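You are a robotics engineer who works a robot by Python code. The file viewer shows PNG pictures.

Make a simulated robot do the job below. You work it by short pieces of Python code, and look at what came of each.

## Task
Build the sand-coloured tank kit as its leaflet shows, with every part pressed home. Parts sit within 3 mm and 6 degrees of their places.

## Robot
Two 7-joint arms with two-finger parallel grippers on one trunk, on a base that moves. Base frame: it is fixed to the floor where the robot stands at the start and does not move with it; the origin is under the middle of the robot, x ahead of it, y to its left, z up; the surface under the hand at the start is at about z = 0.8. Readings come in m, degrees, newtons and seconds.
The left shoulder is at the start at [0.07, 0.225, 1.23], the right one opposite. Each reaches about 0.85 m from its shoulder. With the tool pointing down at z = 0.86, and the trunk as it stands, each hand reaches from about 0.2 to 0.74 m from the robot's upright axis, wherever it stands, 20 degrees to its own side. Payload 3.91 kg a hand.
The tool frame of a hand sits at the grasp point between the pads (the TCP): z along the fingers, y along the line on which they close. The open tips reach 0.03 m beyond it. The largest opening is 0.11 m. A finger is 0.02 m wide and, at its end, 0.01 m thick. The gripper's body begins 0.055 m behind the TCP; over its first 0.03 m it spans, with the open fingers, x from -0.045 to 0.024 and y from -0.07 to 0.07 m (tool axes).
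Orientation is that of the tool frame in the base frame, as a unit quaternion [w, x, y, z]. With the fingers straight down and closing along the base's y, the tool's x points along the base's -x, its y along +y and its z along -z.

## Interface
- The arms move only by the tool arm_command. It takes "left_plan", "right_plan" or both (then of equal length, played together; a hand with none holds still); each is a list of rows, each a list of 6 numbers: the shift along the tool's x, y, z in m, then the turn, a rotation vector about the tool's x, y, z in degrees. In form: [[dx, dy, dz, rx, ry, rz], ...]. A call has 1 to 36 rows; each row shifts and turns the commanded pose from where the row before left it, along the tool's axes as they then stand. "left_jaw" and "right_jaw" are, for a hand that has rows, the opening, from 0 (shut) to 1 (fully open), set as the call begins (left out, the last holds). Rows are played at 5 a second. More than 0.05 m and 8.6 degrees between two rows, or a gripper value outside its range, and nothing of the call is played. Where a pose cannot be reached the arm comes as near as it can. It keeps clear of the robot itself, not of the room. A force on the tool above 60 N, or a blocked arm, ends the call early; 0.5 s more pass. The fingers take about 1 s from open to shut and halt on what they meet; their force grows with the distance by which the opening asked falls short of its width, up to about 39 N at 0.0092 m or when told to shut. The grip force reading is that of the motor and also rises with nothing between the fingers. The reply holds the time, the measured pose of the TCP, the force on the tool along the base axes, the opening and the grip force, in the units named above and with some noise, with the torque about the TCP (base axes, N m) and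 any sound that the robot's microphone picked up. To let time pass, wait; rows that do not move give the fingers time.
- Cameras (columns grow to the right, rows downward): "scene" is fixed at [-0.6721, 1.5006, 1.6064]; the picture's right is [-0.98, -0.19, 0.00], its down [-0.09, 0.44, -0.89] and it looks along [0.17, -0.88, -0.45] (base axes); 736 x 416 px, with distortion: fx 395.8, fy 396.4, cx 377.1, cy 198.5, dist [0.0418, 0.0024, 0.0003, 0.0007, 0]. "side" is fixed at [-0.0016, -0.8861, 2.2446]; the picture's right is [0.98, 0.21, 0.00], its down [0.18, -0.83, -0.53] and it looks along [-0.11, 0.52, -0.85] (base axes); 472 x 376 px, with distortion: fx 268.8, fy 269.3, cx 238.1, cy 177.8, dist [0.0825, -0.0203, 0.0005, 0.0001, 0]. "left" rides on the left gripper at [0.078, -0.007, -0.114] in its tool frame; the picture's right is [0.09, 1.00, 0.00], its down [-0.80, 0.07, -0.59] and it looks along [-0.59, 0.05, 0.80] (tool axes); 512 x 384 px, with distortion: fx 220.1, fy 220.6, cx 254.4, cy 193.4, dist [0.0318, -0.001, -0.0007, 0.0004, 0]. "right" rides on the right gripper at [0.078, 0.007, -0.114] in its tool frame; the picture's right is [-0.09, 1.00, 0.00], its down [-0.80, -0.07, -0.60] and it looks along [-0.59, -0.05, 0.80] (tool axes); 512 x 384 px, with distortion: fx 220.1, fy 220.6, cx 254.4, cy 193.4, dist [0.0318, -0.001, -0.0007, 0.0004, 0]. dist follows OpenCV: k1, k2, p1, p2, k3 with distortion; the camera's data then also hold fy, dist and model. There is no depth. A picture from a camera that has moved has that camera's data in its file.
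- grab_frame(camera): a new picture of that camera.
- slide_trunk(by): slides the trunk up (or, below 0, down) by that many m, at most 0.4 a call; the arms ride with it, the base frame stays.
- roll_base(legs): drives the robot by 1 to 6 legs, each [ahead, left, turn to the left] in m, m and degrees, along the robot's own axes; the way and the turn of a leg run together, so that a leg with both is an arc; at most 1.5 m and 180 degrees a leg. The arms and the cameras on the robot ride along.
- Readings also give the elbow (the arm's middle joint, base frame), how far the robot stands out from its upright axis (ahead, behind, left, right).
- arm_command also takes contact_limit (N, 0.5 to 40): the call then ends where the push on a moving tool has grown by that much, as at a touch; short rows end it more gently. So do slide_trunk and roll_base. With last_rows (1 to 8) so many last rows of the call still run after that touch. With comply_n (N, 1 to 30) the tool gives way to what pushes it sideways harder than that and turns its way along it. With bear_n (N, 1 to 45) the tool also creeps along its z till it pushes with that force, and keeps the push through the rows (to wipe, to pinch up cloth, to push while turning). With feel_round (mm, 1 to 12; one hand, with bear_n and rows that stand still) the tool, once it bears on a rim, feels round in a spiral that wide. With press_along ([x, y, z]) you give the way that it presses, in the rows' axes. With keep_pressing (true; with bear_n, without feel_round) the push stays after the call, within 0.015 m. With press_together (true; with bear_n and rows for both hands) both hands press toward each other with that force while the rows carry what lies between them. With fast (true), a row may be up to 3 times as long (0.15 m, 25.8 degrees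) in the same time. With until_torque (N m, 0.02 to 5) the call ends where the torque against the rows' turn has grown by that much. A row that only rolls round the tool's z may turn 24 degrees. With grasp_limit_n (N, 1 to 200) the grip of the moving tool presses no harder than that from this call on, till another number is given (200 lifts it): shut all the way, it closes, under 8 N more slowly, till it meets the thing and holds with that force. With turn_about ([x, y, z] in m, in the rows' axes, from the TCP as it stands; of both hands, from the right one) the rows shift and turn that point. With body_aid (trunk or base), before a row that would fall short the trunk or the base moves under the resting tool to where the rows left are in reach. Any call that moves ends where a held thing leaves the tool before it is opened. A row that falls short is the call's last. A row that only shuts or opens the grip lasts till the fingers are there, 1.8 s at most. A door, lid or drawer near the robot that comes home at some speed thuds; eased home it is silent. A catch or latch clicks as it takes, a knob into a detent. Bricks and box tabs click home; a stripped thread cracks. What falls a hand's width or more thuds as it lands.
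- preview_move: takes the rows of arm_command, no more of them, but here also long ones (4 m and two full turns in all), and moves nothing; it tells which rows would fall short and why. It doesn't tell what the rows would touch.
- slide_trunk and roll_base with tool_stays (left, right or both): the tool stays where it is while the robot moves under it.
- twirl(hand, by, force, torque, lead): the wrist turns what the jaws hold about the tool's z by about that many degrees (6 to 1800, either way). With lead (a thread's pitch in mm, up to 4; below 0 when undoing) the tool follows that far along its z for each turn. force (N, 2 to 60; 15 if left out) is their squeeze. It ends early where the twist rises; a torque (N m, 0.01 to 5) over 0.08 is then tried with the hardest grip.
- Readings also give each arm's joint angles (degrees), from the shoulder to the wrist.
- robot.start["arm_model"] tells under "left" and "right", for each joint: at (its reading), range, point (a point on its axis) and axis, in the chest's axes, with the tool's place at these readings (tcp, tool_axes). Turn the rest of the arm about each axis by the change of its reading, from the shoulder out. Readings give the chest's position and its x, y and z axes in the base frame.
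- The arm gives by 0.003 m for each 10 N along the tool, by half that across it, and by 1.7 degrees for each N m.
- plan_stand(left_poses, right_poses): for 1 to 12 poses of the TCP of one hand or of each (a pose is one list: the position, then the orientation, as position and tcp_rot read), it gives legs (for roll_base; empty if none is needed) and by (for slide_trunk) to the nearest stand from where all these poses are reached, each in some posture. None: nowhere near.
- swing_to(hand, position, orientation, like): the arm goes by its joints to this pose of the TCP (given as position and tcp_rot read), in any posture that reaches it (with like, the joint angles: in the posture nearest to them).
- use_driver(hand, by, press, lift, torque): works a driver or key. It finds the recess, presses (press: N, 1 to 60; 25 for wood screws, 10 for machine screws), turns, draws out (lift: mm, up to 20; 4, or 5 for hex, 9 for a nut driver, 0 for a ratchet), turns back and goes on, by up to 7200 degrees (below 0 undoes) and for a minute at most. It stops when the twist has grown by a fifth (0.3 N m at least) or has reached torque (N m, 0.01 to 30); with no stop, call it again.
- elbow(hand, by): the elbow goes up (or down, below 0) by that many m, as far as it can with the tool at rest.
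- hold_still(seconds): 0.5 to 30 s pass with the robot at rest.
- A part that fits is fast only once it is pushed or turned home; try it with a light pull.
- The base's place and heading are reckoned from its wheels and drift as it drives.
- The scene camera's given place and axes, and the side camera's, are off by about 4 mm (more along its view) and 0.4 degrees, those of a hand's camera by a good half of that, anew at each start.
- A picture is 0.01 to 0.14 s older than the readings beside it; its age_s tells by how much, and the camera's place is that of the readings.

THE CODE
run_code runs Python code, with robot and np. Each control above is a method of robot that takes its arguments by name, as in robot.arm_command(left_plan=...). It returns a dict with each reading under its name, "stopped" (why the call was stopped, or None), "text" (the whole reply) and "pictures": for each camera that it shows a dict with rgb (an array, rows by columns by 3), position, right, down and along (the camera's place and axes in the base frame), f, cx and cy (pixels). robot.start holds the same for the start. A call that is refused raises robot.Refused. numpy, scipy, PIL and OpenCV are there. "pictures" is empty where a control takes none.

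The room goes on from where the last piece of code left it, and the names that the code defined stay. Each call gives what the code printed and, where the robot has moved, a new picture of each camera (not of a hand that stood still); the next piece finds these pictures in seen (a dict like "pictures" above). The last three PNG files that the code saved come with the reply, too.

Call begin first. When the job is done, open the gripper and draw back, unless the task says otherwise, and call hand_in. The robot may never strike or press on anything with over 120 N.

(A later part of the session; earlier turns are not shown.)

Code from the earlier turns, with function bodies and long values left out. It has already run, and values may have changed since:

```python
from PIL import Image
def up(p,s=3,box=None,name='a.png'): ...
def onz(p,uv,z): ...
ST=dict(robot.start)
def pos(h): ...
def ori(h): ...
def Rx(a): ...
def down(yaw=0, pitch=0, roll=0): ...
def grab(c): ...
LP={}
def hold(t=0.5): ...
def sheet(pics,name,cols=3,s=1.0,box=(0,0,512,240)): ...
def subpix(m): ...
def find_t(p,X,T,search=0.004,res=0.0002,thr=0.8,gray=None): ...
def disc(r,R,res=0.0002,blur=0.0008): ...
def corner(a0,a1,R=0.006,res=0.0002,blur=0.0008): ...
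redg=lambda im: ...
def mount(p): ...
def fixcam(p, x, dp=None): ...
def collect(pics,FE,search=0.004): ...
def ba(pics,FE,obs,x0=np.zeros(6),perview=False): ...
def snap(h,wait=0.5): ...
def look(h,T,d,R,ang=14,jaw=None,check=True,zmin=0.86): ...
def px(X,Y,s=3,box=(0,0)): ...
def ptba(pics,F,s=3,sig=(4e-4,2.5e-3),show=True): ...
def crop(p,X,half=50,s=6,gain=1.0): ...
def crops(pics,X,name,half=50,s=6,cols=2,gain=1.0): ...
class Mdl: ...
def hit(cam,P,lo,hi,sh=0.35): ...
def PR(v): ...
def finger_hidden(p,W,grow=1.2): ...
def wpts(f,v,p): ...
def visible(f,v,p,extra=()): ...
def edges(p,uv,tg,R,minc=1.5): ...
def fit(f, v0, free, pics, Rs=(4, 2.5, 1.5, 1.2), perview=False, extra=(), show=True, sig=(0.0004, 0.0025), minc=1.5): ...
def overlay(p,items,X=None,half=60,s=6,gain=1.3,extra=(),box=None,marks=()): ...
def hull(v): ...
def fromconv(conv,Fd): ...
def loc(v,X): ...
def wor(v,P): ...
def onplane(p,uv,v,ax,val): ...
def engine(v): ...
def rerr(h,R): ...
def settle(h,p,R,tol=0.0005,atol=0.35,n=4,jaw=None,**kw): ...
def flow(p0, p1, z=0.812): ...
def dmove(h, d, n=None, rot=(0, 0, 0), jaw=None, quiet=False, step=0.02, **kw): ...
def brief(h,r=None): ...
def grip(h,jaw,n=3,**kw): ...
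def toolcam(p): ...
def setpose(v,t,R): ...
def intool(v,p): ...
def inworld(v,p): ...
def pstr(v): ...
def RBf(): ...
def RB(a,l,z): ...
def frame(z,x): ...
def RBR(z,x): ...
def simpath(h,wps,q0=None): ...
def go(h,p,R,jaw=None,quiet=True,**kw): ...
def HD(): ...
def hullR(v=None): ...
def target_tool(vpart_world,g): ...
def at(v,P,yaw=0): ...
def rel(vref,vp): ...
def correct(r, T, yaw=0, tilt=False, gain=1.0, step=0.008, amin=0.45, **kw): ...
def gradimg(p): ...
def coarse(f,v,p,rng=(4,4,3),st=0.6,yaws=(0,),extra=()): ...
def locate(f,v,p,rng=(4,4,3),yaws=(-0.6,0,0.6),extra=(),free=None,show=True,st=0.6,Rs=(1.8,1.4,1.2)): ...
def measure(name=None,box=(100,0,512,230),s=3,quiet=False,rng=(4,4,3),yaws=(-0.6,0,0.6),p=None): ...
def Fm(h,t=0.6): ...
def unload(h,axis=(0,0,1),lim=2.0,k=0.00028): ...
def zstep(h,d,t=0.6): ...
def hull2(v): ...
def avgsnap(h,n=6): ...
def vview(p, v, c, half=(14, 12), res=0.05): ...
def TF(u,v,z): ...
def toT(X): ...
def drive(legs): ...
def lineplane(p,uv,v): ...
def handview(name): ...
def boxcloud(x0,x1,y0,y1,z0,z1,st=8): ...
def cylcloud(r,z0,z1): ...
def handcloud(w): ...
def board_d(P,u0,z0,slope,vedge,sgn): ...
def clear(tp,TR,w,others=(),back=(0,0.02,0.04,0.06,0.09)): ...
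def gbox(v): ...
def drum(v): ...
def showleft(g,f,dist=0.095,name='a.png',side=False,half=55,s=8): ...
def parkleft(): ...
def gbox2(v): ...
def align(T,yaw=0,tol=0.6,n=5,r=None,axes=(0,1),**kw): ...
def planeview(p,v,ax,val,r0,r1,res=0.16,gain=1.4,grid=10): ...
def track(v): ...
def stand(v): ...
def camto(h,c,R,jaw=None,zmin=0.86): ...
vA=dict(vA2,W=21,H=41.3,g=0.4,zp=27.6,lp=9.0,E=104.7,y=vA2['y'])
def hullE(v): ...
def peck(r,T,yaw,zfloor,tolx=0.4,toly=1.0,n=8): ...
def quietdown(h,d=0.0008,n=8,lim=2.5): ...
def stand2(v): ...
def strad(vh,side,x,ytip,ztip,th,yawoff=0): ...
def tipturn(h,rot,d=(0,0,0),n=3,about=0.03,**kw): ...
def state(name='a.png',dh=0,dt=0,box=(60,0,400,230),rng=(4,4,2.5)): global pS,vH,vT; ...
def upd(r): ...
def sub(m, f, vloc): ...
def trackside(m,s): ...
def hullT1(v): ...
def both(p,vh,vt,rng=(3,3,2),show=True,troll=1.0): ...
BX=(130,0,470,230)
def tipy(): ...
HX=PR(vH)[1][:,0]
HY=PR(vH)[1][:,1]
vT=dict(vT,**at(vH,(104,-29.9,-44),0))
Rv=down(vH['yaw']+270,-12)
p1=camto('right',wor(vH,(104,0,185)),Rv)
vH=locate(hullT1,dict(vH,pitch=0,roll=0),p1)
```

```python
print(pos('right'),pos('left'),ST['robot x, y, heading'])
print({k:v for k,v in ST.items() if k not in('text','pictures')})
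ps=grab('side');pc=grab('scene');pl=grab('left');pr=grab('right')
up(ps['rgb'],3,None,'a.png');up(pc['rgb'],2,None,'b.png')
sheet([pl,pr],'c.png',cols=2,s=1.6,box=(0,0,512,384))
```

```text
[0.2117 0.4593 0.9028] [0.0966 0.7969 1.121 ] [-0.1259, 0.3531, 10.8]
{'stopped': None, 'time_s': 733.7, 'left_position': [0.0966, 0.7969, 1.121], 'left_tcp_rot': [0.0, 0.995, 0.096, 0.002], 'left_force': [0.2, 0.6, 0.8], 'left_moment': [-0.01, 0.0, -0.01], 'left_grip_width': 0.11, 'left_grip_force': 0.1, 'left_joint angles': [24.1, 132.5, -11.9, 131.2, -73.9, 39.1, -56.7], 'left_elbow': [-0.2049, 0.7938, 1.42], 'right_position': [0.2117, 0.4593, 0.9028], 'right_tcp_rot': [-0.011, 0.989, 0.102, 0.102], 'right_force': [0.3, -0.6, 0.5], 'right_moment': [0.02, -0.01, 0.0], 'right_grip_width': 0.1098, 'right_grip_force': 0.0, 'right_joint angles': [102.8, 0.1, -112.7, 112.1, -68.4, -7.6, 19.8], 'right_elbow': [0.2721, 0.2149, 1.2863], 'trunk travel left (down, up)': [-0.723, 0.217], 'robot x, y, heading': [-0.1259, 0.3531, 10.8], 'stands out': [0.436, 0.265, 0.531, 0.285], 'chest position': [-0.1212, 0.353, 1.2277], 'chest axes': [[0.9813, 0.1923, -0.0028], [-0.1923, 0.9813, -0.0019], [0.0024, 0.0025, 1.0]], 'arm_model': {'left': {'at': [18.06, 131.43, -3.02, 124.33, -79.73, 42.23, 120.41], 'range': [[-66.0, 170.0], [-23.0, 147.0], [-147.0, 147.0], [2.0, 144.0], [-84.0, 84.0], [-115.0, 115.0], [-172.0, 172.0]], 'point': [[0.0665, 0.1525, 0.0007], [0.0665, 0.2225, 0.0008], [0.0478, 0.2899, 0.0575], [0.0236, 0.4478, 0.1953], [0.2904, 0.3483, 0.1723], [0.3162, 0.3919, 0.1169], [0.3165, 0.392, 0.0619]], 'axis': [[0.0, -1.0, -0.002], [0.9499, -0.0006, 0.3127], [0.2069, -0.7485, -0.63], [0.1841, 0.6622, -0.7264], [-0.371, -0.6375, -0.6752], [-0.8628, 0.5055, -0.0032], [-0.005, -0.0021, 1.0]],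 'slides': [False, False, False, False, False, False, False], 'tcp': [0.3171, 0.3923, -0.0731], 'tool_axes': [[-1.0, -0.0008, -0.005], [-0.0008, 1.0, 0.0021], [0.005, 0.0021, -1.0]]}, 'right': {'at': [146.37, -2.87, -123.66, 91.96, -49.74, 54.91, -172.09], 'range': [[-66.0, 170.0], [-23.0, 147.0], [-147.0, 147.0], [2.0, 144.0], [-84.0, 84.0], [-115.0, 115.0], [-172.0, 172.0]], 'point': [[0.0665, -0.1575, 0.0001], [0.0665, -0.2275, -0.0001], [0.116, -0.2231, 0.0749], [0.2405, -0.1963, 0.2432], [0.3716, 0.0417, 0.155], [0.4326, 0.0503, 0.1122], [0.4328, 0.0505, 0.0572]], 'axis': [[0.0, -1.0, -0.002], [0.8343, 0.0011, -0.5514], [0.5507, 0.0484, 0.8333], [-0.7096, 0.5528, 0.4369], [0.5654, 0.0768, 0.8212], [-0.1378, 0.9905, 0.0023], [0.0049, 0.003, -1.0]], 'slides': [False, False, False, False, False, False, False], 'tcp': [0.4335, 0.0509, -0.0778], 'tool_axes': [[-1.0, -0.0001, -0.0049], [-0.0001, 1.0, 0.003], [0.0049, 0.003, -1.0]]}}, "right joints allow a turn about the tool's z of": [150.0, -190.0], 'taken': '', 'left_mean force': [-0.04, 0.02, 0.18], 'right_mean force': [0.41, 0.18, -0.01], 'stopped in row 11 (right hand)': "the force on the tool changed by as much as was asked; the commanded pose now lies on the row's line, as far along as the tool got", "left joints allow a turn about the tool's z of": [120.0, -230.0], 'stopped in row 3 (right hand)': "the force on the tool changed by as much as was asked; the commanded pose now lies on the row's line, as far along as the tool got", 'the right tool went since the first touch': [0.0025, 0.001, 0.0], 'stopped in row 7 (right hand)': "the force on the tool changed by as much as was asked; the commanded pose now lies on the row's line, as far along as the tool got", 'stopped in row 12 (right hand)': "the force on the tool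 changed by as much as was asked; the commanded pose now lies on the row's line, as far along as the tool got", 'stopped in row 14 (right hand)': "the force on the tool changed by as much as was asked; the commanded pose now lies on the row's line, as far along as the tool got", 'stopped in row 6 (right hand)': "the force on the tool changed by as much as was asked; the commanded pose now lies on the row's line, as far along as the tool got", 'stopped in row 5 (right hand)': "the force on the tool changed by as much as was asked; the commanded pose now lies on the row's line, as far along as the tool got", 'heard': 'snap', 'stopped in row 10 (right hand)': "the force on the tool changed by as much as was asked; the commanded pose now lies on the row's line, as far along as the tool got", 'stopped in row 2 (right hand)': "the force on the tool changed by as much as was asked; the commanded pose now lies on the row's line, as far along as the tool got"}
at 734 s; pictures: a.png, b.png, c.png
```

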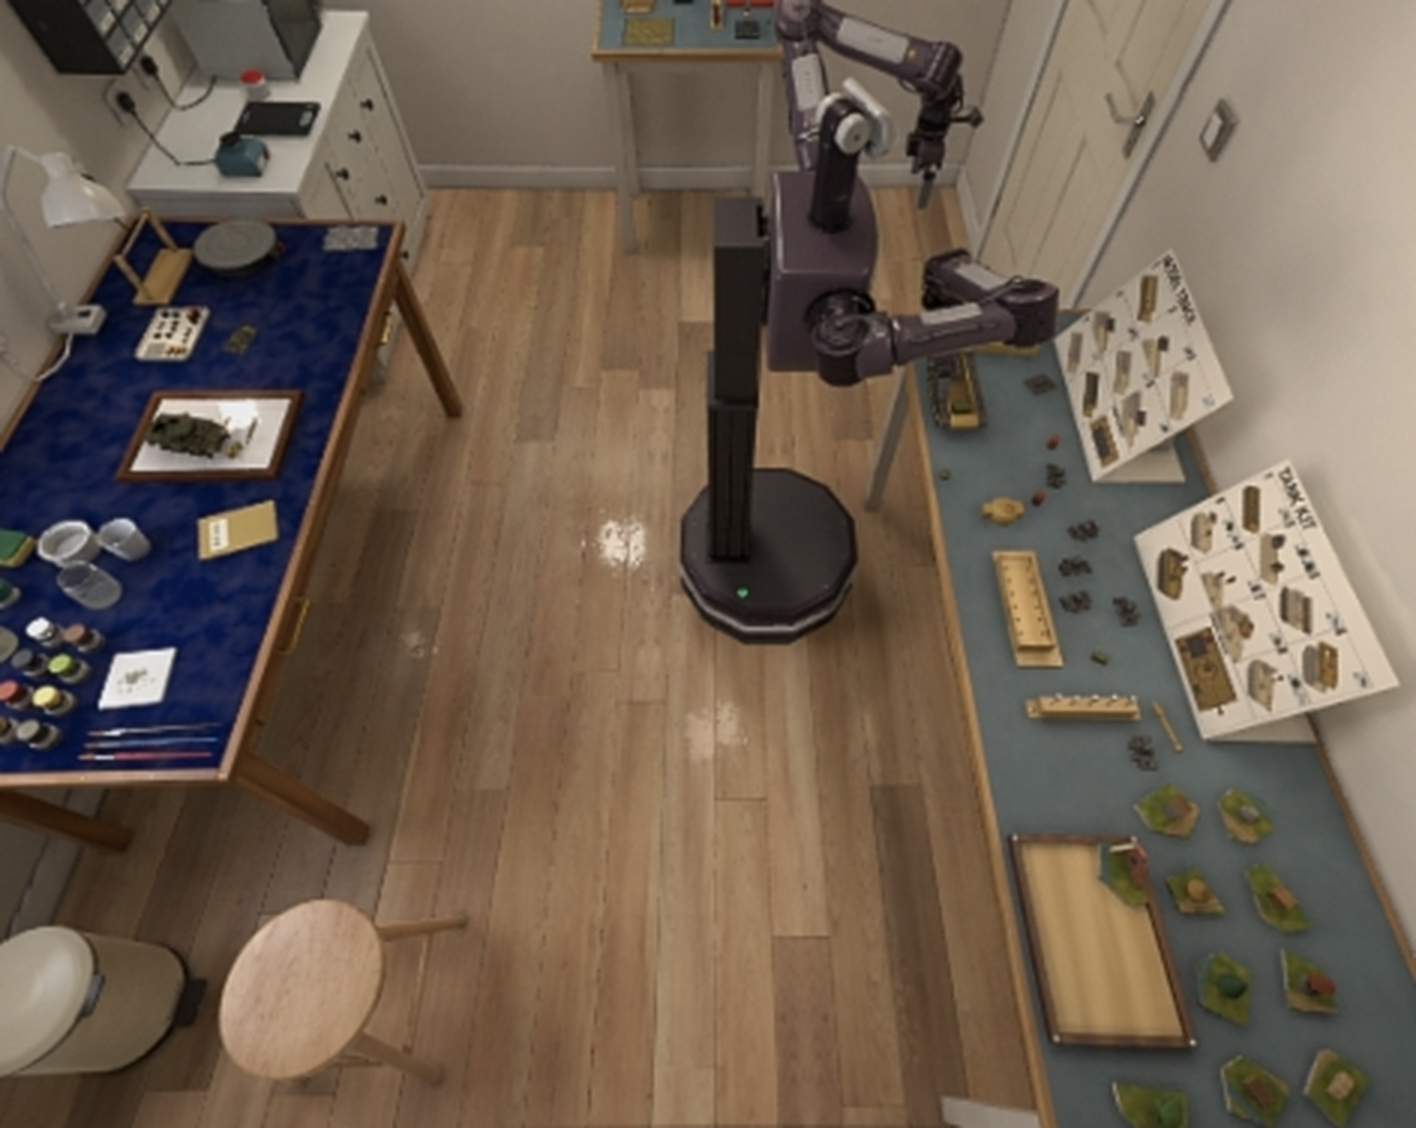

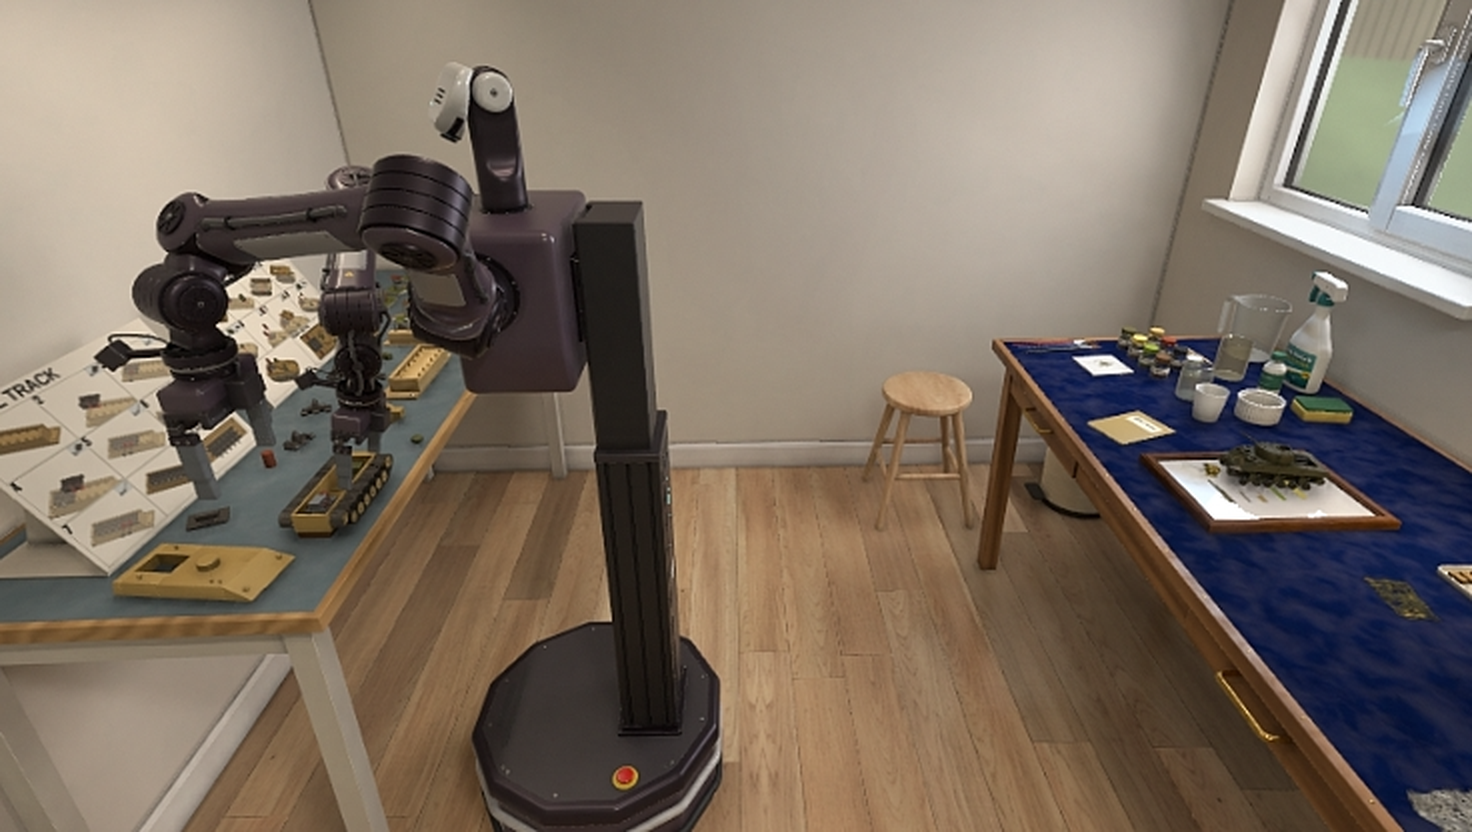

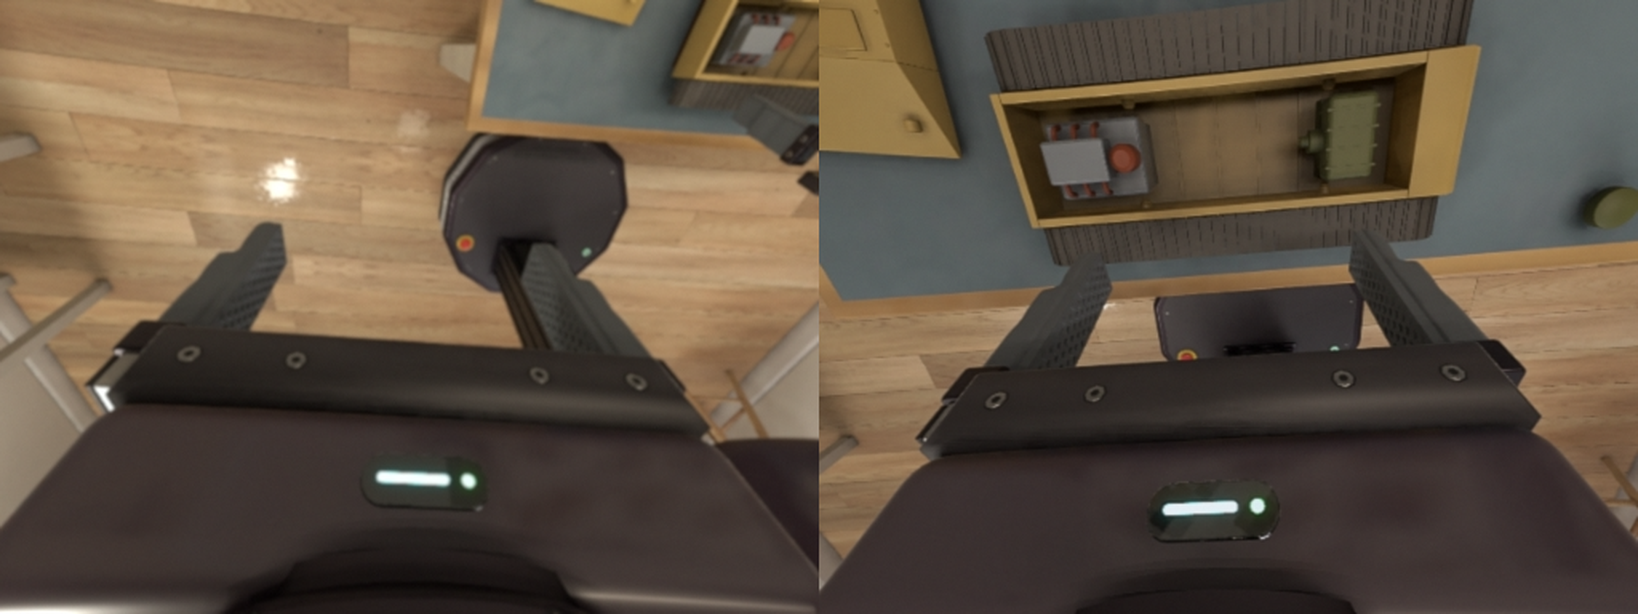

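```python
for uv,z in [((630,250),0),((770,245),0),((600,55),0.8),((780,55),0.8),((960,188),0),((430,188),0),((872,508),0)]:
    X=onz(ps,px(*uv,3),z);print(uv,X,toT(X))
go('right',pos('right')+[0,0,0.08],down(191))
```

```text
(630, 250) [-0.936   1.7728  0.    ] [-0.5301  1.9334  0.    ]
(770, 245) [-0.3727  1.9264  0.    ] [0.0531 1.9614 0.    ]
(600, 55) [-0.9384  1.7003  0.8   ] [-0.5482  1.8631  0.8   ]
(780, 55) [-0.3707  1.8247  0.8   ] [0.033  1.8617 0.8   ]
(960, 188) [0.3734 2.4529 0.    ] [0.8954 2.314  0.    ]
(430, 188) [-1.8852  1.9625  0.    ] [-1.4158  2.324   0.    ]
(872, 508) [0.1932 0.6983 0.    ] [0.3398 0.6399 0.    ]
at 735 s; pictures: scene, right, side
```

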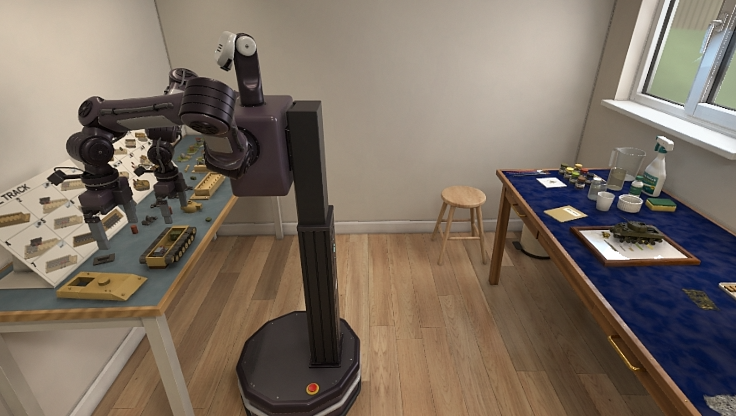

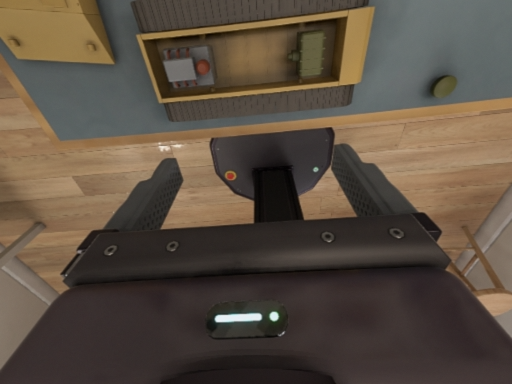

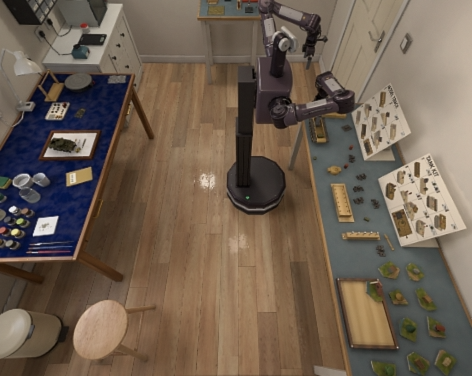

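```python
drive([[0,0.24,0]])
DK=[]
Dc=np.array([0.33,0.69,0.825])
for R,d in [(down(191,-12),0.22),(down(191,-35),0.22),(down(191,5),0.22)]:
    p=look('right',Dc,d,R,zmin=0.875)
    if p is not None: DK.append(p)
print(len(DK))
sheet(DK,'a.png',cols=1,s=2.2,box=(0,0,512,240))
```

```text
[-0.1703, 0.5968, 10.5] [-0.0371  0.6195  0.    ] None
too low 0.8619550730528774
2
at 741 s; pictures: scene, right, left, side, a.png
```

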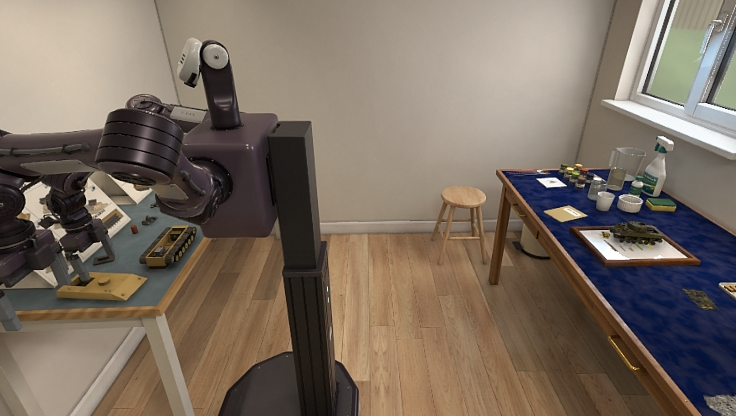

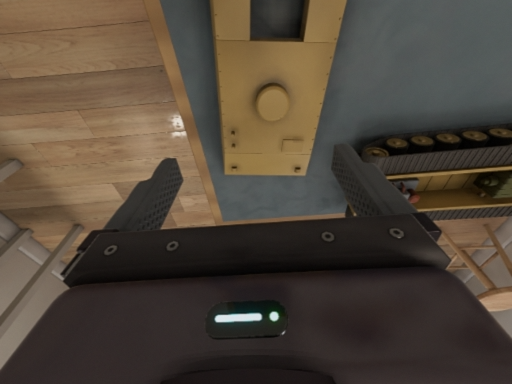

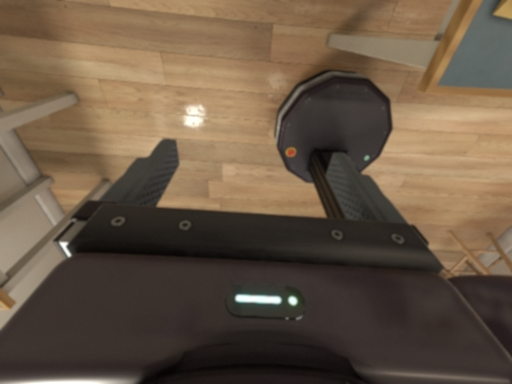

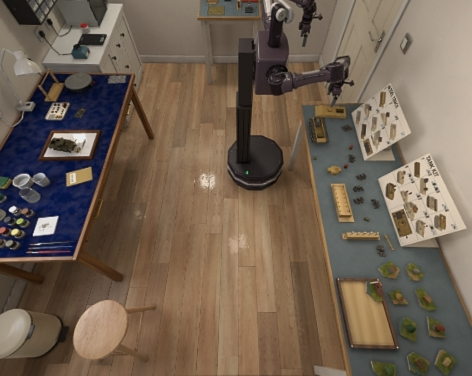

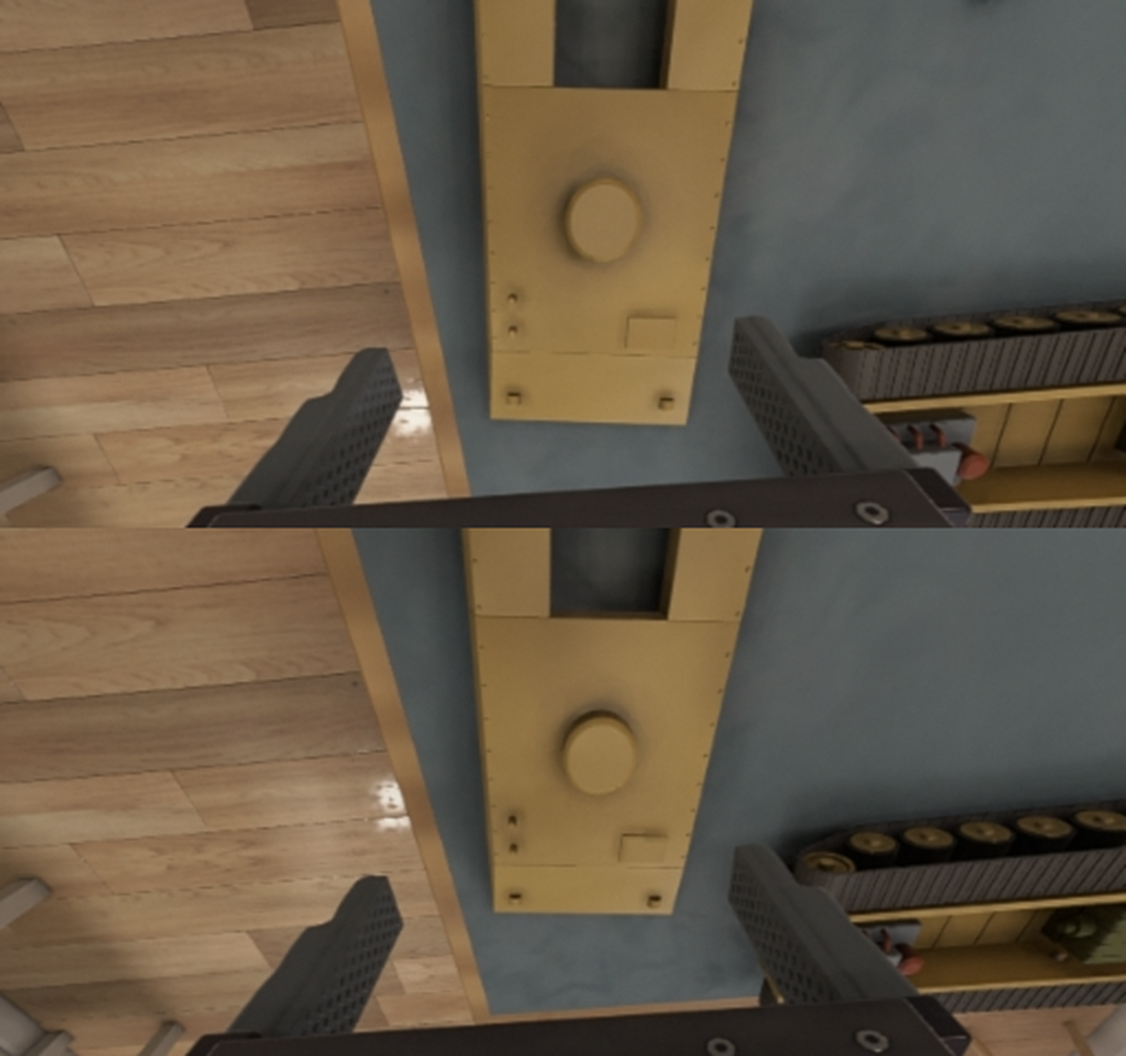

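```python
go('right',pos('right')+[0,0,0.04])
Dc=np.array([0.335,0.69,0.825])
for R,d in [(down(275,-14),0.215),(down(275,15),0.21),(down(275,-40),0.25)]:
    p=look('right',Dc,d,R,zmin=0.868)
    if p is not None: DK.append(p)
print(len(DK))
sheet(DK[2:],'a.png',cols=1,s=2.4,box=(0,0,512,220))
```

```text
Traceback (most recent call last):
  File "code93", line 1, in <module>
    go('right',pos('right')+[0,0,0.04])
    ~~^^^^^^^^^^^^^^^^^^^^^^^^^^^^^^^^^
TypeError: go() missing 1 required positional argument: 'R'
at 741 s; pictures: none, as the robot has not moved
```

```python
go('right',pos('right')+[0,0,0.04],ori('right'))
Dc=np.array([0.335,0.69,0.825])
for R,d in [(down(275,-14),0.215),(down(275,15),0.21),(down(275,-40),0.25)]:
    p=look('right',Dc,d,R,zmin=0.868)
    if p is not None: DK.append(p)
print(len(DK))
sheet(DK[2:],'a.png',cols=1,s=2.4,box=(0,0,512,220))
```

```text
5
at 750 s; pictures: scene, right, side, a.png
```

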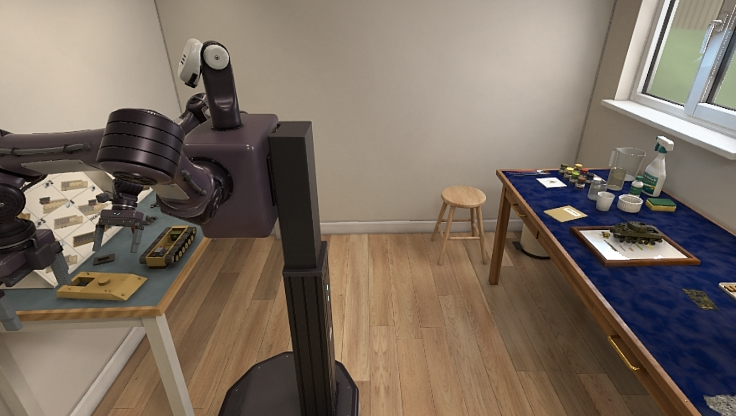

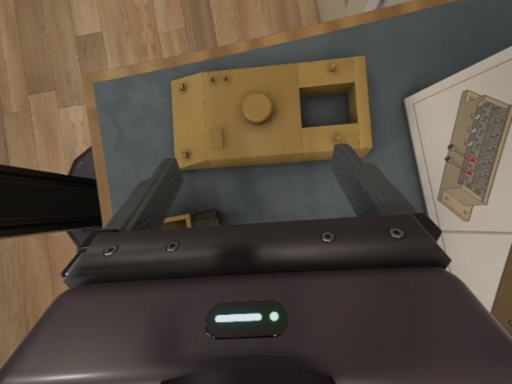

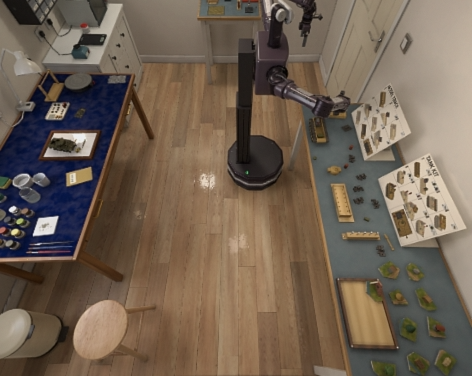

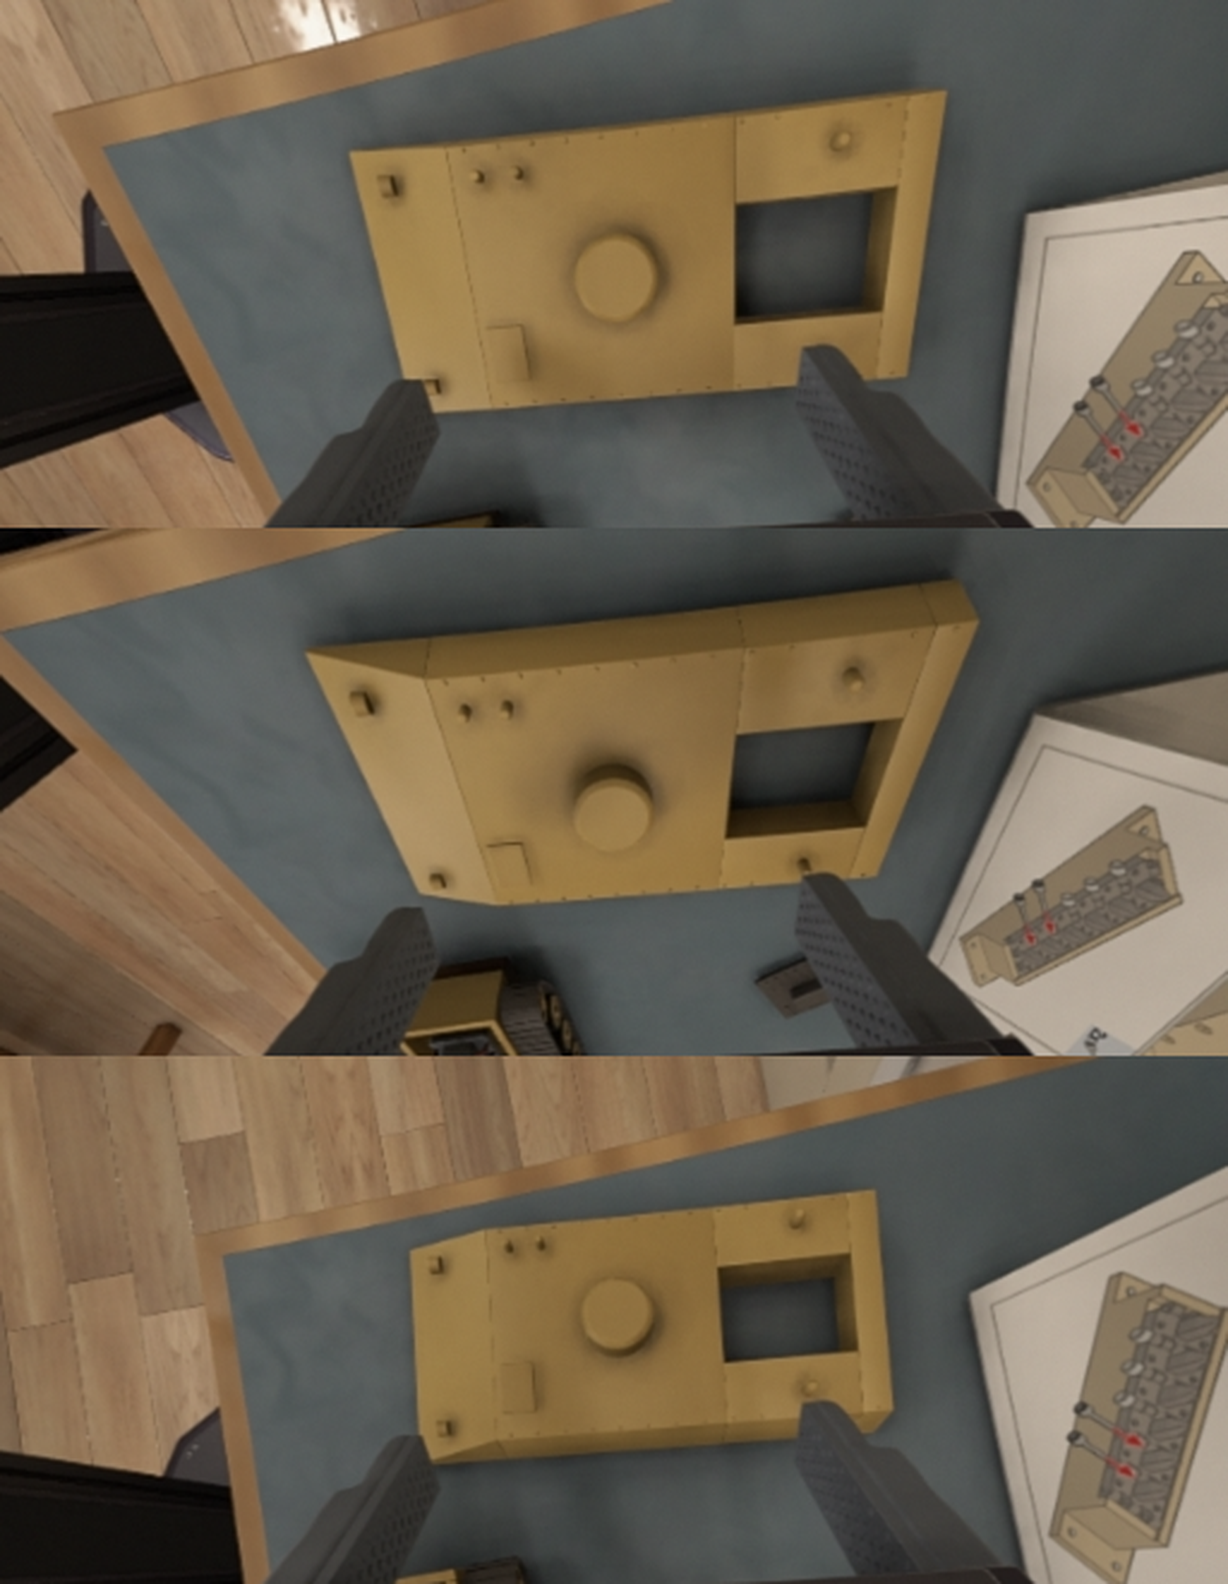

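```python
F={'FRb':{0:(350,152),1:(306,123),2:(410,193)},'FLb':{1:(418,365),2:(433,407)},
'GR':{0:(447,153),1:(426,150),2:(486,174)},'GL':{0:(492,408),1:(496,377),2:(499,385)},
'RRt':{0:(946,93),1:(978,91),2:(875,134)},'RLt':{0:(908,376),1:(877,348),2:(893,352)},
'oFR':{0:(736,205),1:(737,207),2:(718,211)},'oFL':{0:(735,324),1:(726,309),2:(725,305)},
'oRR':{0:(897,187),1:(902,191),2:(850,199)},'oRL':{0:(883,311),1:(863,298),2:(858,294)},
'oRRb':{0:(873,191),2:(835,221)},'oRLb':{0:(865,306),1:(850,272)},
'boss':{0:(615,279),1:(611,287),2:(616,257)},
'pegR':{0:(843,139),1:(854,153),2:(798,160)},'pegL':{1:(806,340),2:(812,330)},
'tb1':{0:(476,177),1:(463,188),2:(508,188)},'tb2':{0:(517,174),1:(506,185),2:(541,185)}}
X,cs=ptba(DK[2:],F,s=2.4)
ex=(X['FRb']+X['FLb'])/2-(X['RRt']+X['RLt'])/2;yaw=np.degrees(np.arctan2(ex[1],ex[0]))
o=(X['RRt']+X['RLt'])/2
vK=dict(x=o[0]*1e3,y=o[1]*1e3,z=X['oFR'][2]*1e3,yaw=yaw,pitch=0,roll=0)
print(vK)
for k in X: print(k,np.round(loc(vK,X[k]),1))
```

```text
FRb [0.2305 0.721  0.8056] maxres 0.5
FLb [0.2407 0.6184 0.8046] maxres 3.0
GR [0.2721 0.7195 0.8219] maxres 1.3
GL [0.2791 0.626  0.8218] maxres 1.0
RRt [0.4397 0.7338 0.8216] maxres 0.5
RLt [0.4473 0.6405 0.8231] maxres 0.4
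oFR [0.3744 0.702  0.8225] maxres 0.2
oFL [0.3779 0.661  0.8224] maxres 0.3
oRR [0.4296 0.7064 0.8224] maxres 0.5
oRL [0.4328 0.6653 0.8227] maxres 0.6
oRRb [0.4301 0.7073 0.8021] maxres 0.4
oRLb [0.4334 0.6652 0.8039] maxres 0.8
boss [0.331  0.6779 0.8322] maxres 0.1
pegR [0.4066 0.7204 0.8276] maxres 0.3
pegL [0.413  0.6487 0.8272] maxres 0.2
tb1 [0.2828 0.7107 0.8271] maxres 0.4
tb2 [0.297  0.7117 0.8272] maxres 0.6
{'x': np.float64(443.51269526542455), 'y': np.float64(687.1673491071683), 'z': np.float64(822.5394047804649), 'yaw': np.float64(-175.2059497590875), 'pitch': 0, 'roll': 0}
FRb [209.4 -51.6 -17. ]
FLb [207.9  51.6 -17.9]
GR [168.1 -46.6  -0.6]
GL [168.9  47.2  -0.7]
RRt [ -0.1 -46.8  -1. ]
RLt [ 0.1 46.8  0.6]
oFR [ 67.7 -20.6   0. ]
oFL [67.6 20.6 -0.1]
oRR [ 12.3 -20.3  -0.2]
oRL [12.5 20.9  0.1]
oRRb [ 11.7 -21.1 -20.4]
oRLb [ 11.9  21.  -18.7]
boss [112.9  -0.2   9.7]
pegR [ 34.1 -36.2   5.1]
pegL [33.6 35.8  4.7]
tb1 [158.2 -36.9   4.5]
tb2 [143.9 -36.7   4.7]
at 750 s; pictures: none, as the robot has not moved
```

```python
def deck(v):
    m=Mdl();wt=v['wt'];wb=v['wb'];H=v['H'];xg=v['xg'];xf=v['xf'];hf=v['hf'];xb=v['xb'];xr=v['xr']
    for s in(-1,1):
        m.seg((xr,s*wt,0),(xg,s*wt,0),14)
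        m.seg((xb,s*wb,-H),(xf,s*wb,-H),18)
        m.seg((xg,s*wt,0),(xf,s*(wb-(wb-wt)*hf/H),-H+hf),5)
        m.seg((xr,s*wt,0),(xb,s*wb,-H),3)
        m.seg((v['o0'],s*v['ow'],0),(v['o1'],s*v['ow'],0),8)
        m.circ((v['px'],s*v['py'],v['ph']),v['pr'],n=6)
    m.seg((xr,-wt,0),(xr,wt,0),12)
    m.seg((xf,-wb,-H+hf),(xf,wb,-H+hf),12)
    m.seg((v['o0'],-v['ow'],0),(v['o0'],v['ow'],0),7);m.seg((v['o1'],-v['ow'],0),(v['o1'],v['ow'],0),7)
    m.circ((v['bx'],0,v['bh']),v['br'],n=18)
    m.block(2,xg,-wt+0.3,wt-0.3,-H+0.5,-0.3) if False else None
    m.block(v['o1']+0.3,xg,-wt+0.3,wt-0.3,-H+0.3,-0.3)
    m.block(1,v['o0']-0.3,-wt+0.3,wt-0.3,-H+0.3,-0.3)
    m.block(1,v['o1']+1,-wt+0.3,-v['ow']-0.3,-H+0.3,-0.3);m.block(1,v['o1']+1,v['ow']+0.3,wt-0.3,-H+0.3,-0.3)
    return m
vK.update(wt=47,wb=52,H=20,xg=168.5,xf=209,hf=2.5,xb=0,xr=0,o0=12.3,o1=67.6,ow=20.6,px=33.8,py=36,ph=5,pr=2.5,bx=112.9,bh=9.8,br=15)
ims=[overlay(p,[(deck,vK)],box=(110,0,430,190),s=4) for p in cs]
sheet(ims,'a.png',cols=1)
```

```text
at 750 s; pictures: none, as the robot has not moved
```

```python
import os,time
print(len(cs),[i.shape for i in ims],os.path.getmtime('a.png'),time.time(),os.getcwd())
Image.fromarray(np.vstack(ims)).save('d.png')
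```

```text
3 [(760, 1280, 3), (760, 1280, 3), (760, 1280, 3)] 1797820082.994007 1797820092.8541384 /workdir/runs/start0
at 750 s; pictures: none, as the robot has not moved
```

```python
fr=dict(x=1,y=1,z=1,yaw=0.5,pitch=0.5,roll=0.5,wt=1,wb=1,H=2,xg=1,xf=1.5,hf=1.5,xb=1.5,o0=1,o1=1,ow=1,px=1,py=1,ph=1,pr=0.5,bx=1,bh=1,br=1)
vK,csK=fit(deck,vK,fr,DK,Rs=(2.5,1.8,1.4,1.2),perview=True)
ims=[overlay(p,[(deck,vK)],box=(110,10,430,180),s=3) for p in csK[2:]]
sheet(ims,'a.png',cols=1)
```

```text
n 586 med px 0.10 x=443.58(0.29) y=686.81(0.24) z=822.73(0.46) yaw=-175.33(0.07) pitch=0.02(0.11) roll=0.19(0.09) wt=47.02(0.09) wb=52.06(0.11) H=19.42(0.17) xg=167.99(0.58) xf=210.22(0.44) hf=1.44(0.34) xb=0.32(0.36) o0=11.95(0.08) o1=68.06(0.16) ow=21.00(0.06) px=33.32(0.24) py=36.12(0.15) ph=3.66(0.38) pr=2.03(0.09) bx=112.20(0.24) bh=9.50(0.19) br=14.69(0.05)
at 750 s; pictures: a.png
```

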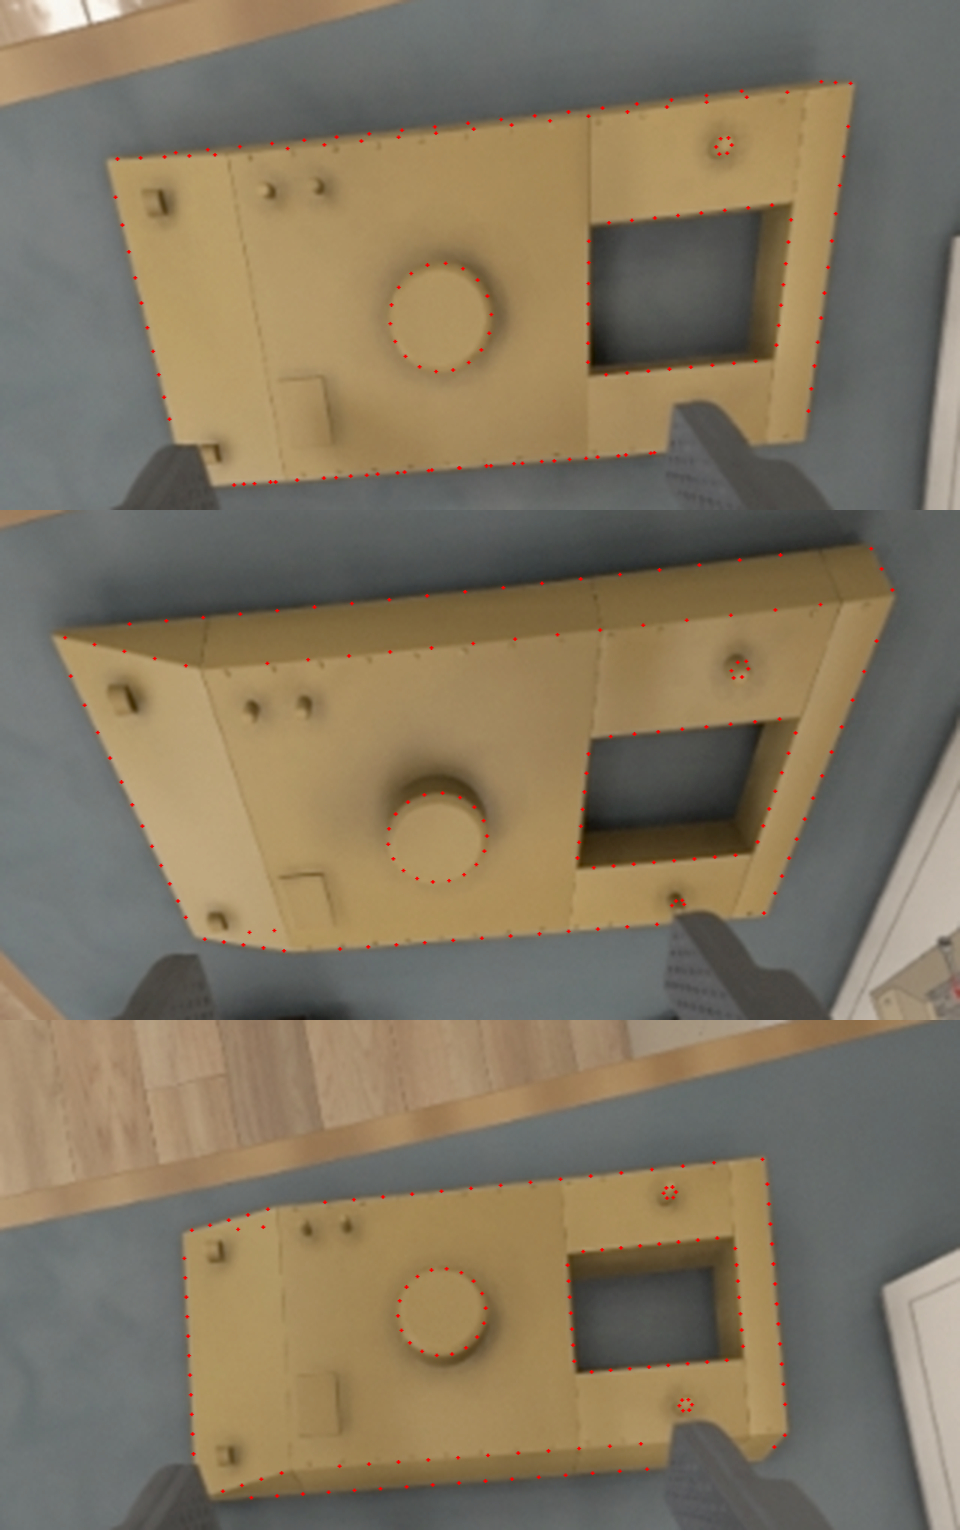

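```python
vK.update(H=19.6,xb=0,xr=0,o0=12,o1=68,ow=21,wt=47,wb=52,xf=210,xg=168)
yw=vK['yaw']+270
b=wor(vK,(vK['bx'],0,0));print(b,yw)
go('right',[b[0],b[1],1.0],down(191))
go('right',b+[0,0,0.075],down(yw),jaw=0.5)
p=snap('right')
v1=locate(deck,dict(vK,pitch=0,roll=0),p)
print(pstr(rel(vK,v1)),ST['right_joint angles'])
Image.fromarray(overlay(p,[(deck,v1)],box=(60,0,460,230),s=3)).save('a.png')
```

```text
[0.3318 0.6777 0.8227] 94.6661785225727
n 125 med px 0.08 x=444.10(0.07) y=688.08(0.07) z=822.70(0.15) yaw=-175.36(0.03) pitch=-0.17(0.07) roll=-0.11(0.10)
x=-0.62 y=-1.22 z=-0.03 yaw=-0.02 pitch=-0.19 roll=-0.30 [94.8, 8.3, -110.0, 77.6, -72.0, 8.3, 75.5]
at 757 s; pictures: scene, right, side, a.png
```

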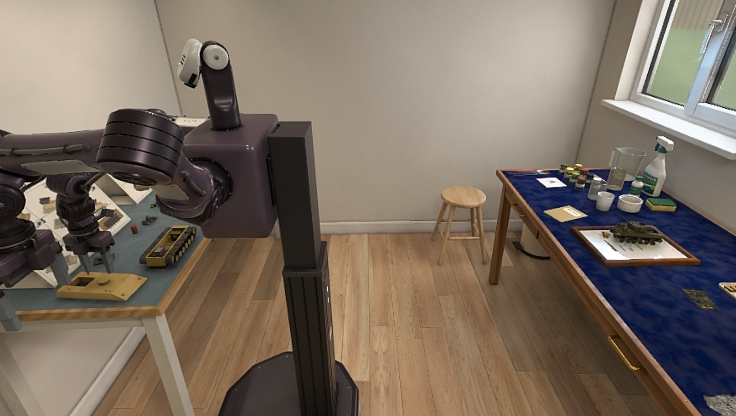

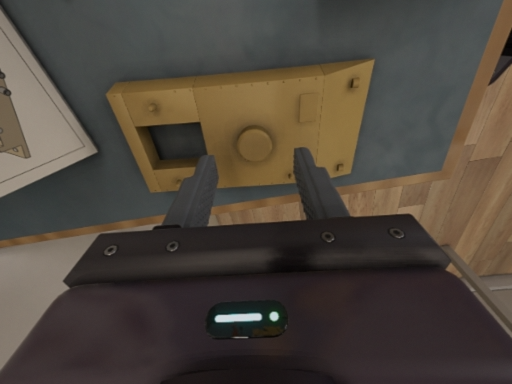

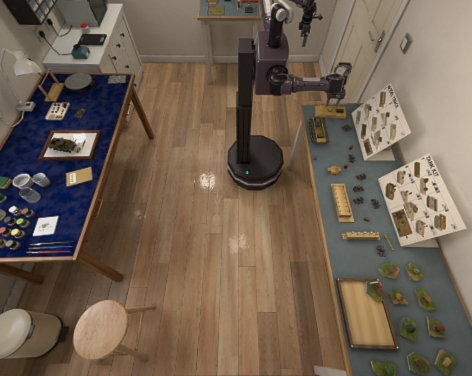

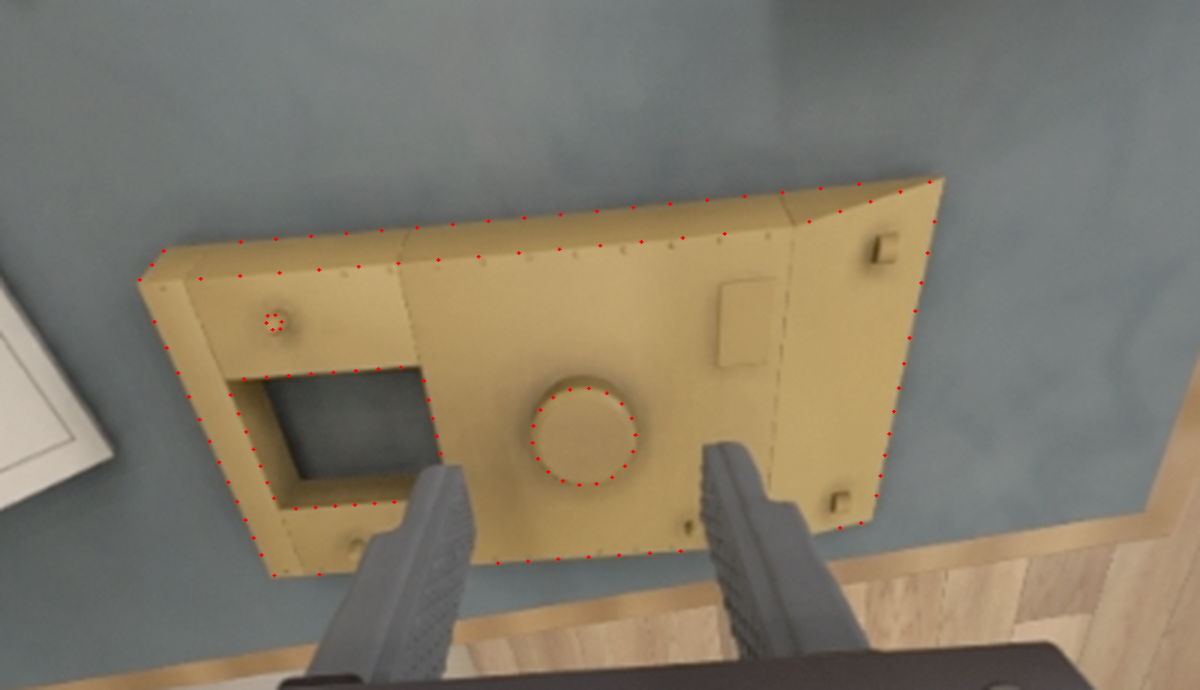

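```python
vK=v1
b=wor(vK,(vK['bx'],0,0))
go('right',b+[0,0,0.038],down(vK['yaw']+270),jaw=0.38)
r=dmove('right',[0,0,-0.012],6,contact_limit=2.5)
print(pos('right')-b,Fm('right'))
unload('right',lim=0.8)
print(pos('right')-b)
p=snap('right');v2=locate(deck,vK,p,rng=(2,2,2));print(pstr(rel(vK,v2)),pstr(intool(v2,p)), 'tcp in deck',loc(v2,p['tp']))
```

```text
right p=[0.3319 0.6795 0.8559] z=[-0.003 -0.    -1.   ] yaw=94.6 F=[0.1, -0.2, 0.3] M=[0.0, 0.01, 0.02] w=0.0416 gf=0.0 | stopped in row 5 (right hand): the force on the tool changed by as much as was asked; the commanded pose now lies on the row's line, as far along as the tool got
[-0.0004  0.0005  0.0329] [-0.09  0.21  0.32]
unloaded [-0.11 -0.41 -0.14] [0.3319 0.6794 0.856 ]
[-0.0004  0.0004  0.033 ]
n 121 med px 0.12 x=443.35(0.08) y=688.51(0.06) z=823.68(0.13) yaw=-175.31(0.03) pitch=-0.15(0.06) roll=-0.13(0.09)
x=0.72 y=-0.49 z=0.97 yaw=0.04 pitch=0.01 roll=-0.02 x=0.00 y=-111.99 z=31.84 yaw=89.98 pitch=-0.14 roll=179.90 tcp in deck [111.9111  -0.1001  32.1221]
at 762 s; pictures: scene, right, side
```

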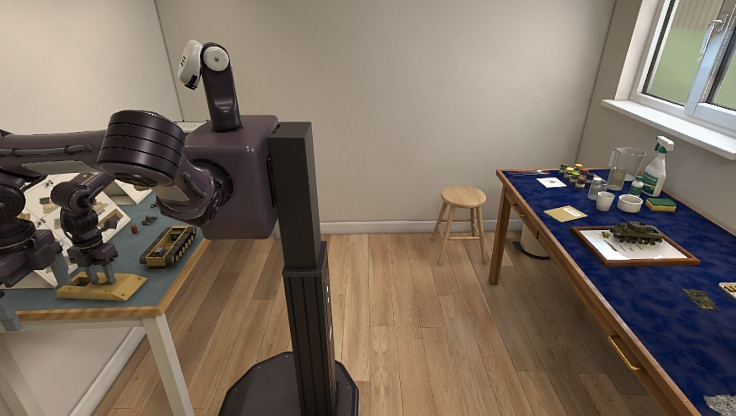

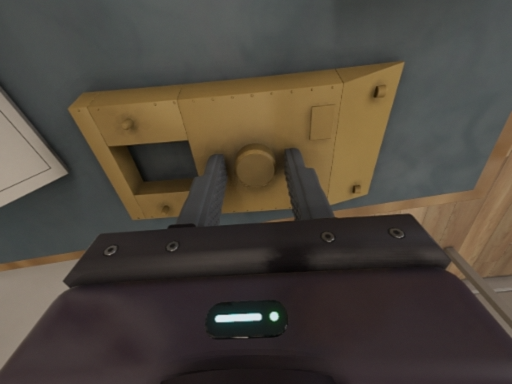

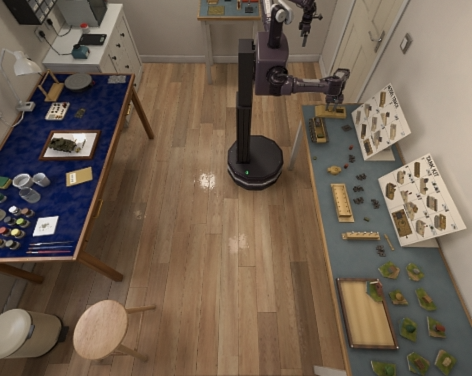

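```python
for i in range(3):
    f=zstep('right',0.001)
    if f[2]>1.2: break
p=snap('right');v2=locate(deck,vK,p,rng=(2,2,2));print('tcp in deck',loc(v2,p['tp']))
```

```text
[0.3319 0.6799 0.8557] [-0.11 -1.44  3.27] [-0.05, -0.1, -0.02] []
n 125 med px 0.11 x=443.46(0.08) y=688.96(0.06) z=823.67(0.12) yaw=-175.39(0.03) pitch=-0.07(0.06) roll=-0.21(0.08)
tcp in deck [111.9654  -0.1483  31.8815]
at 764 s; pictures: scene, side
```

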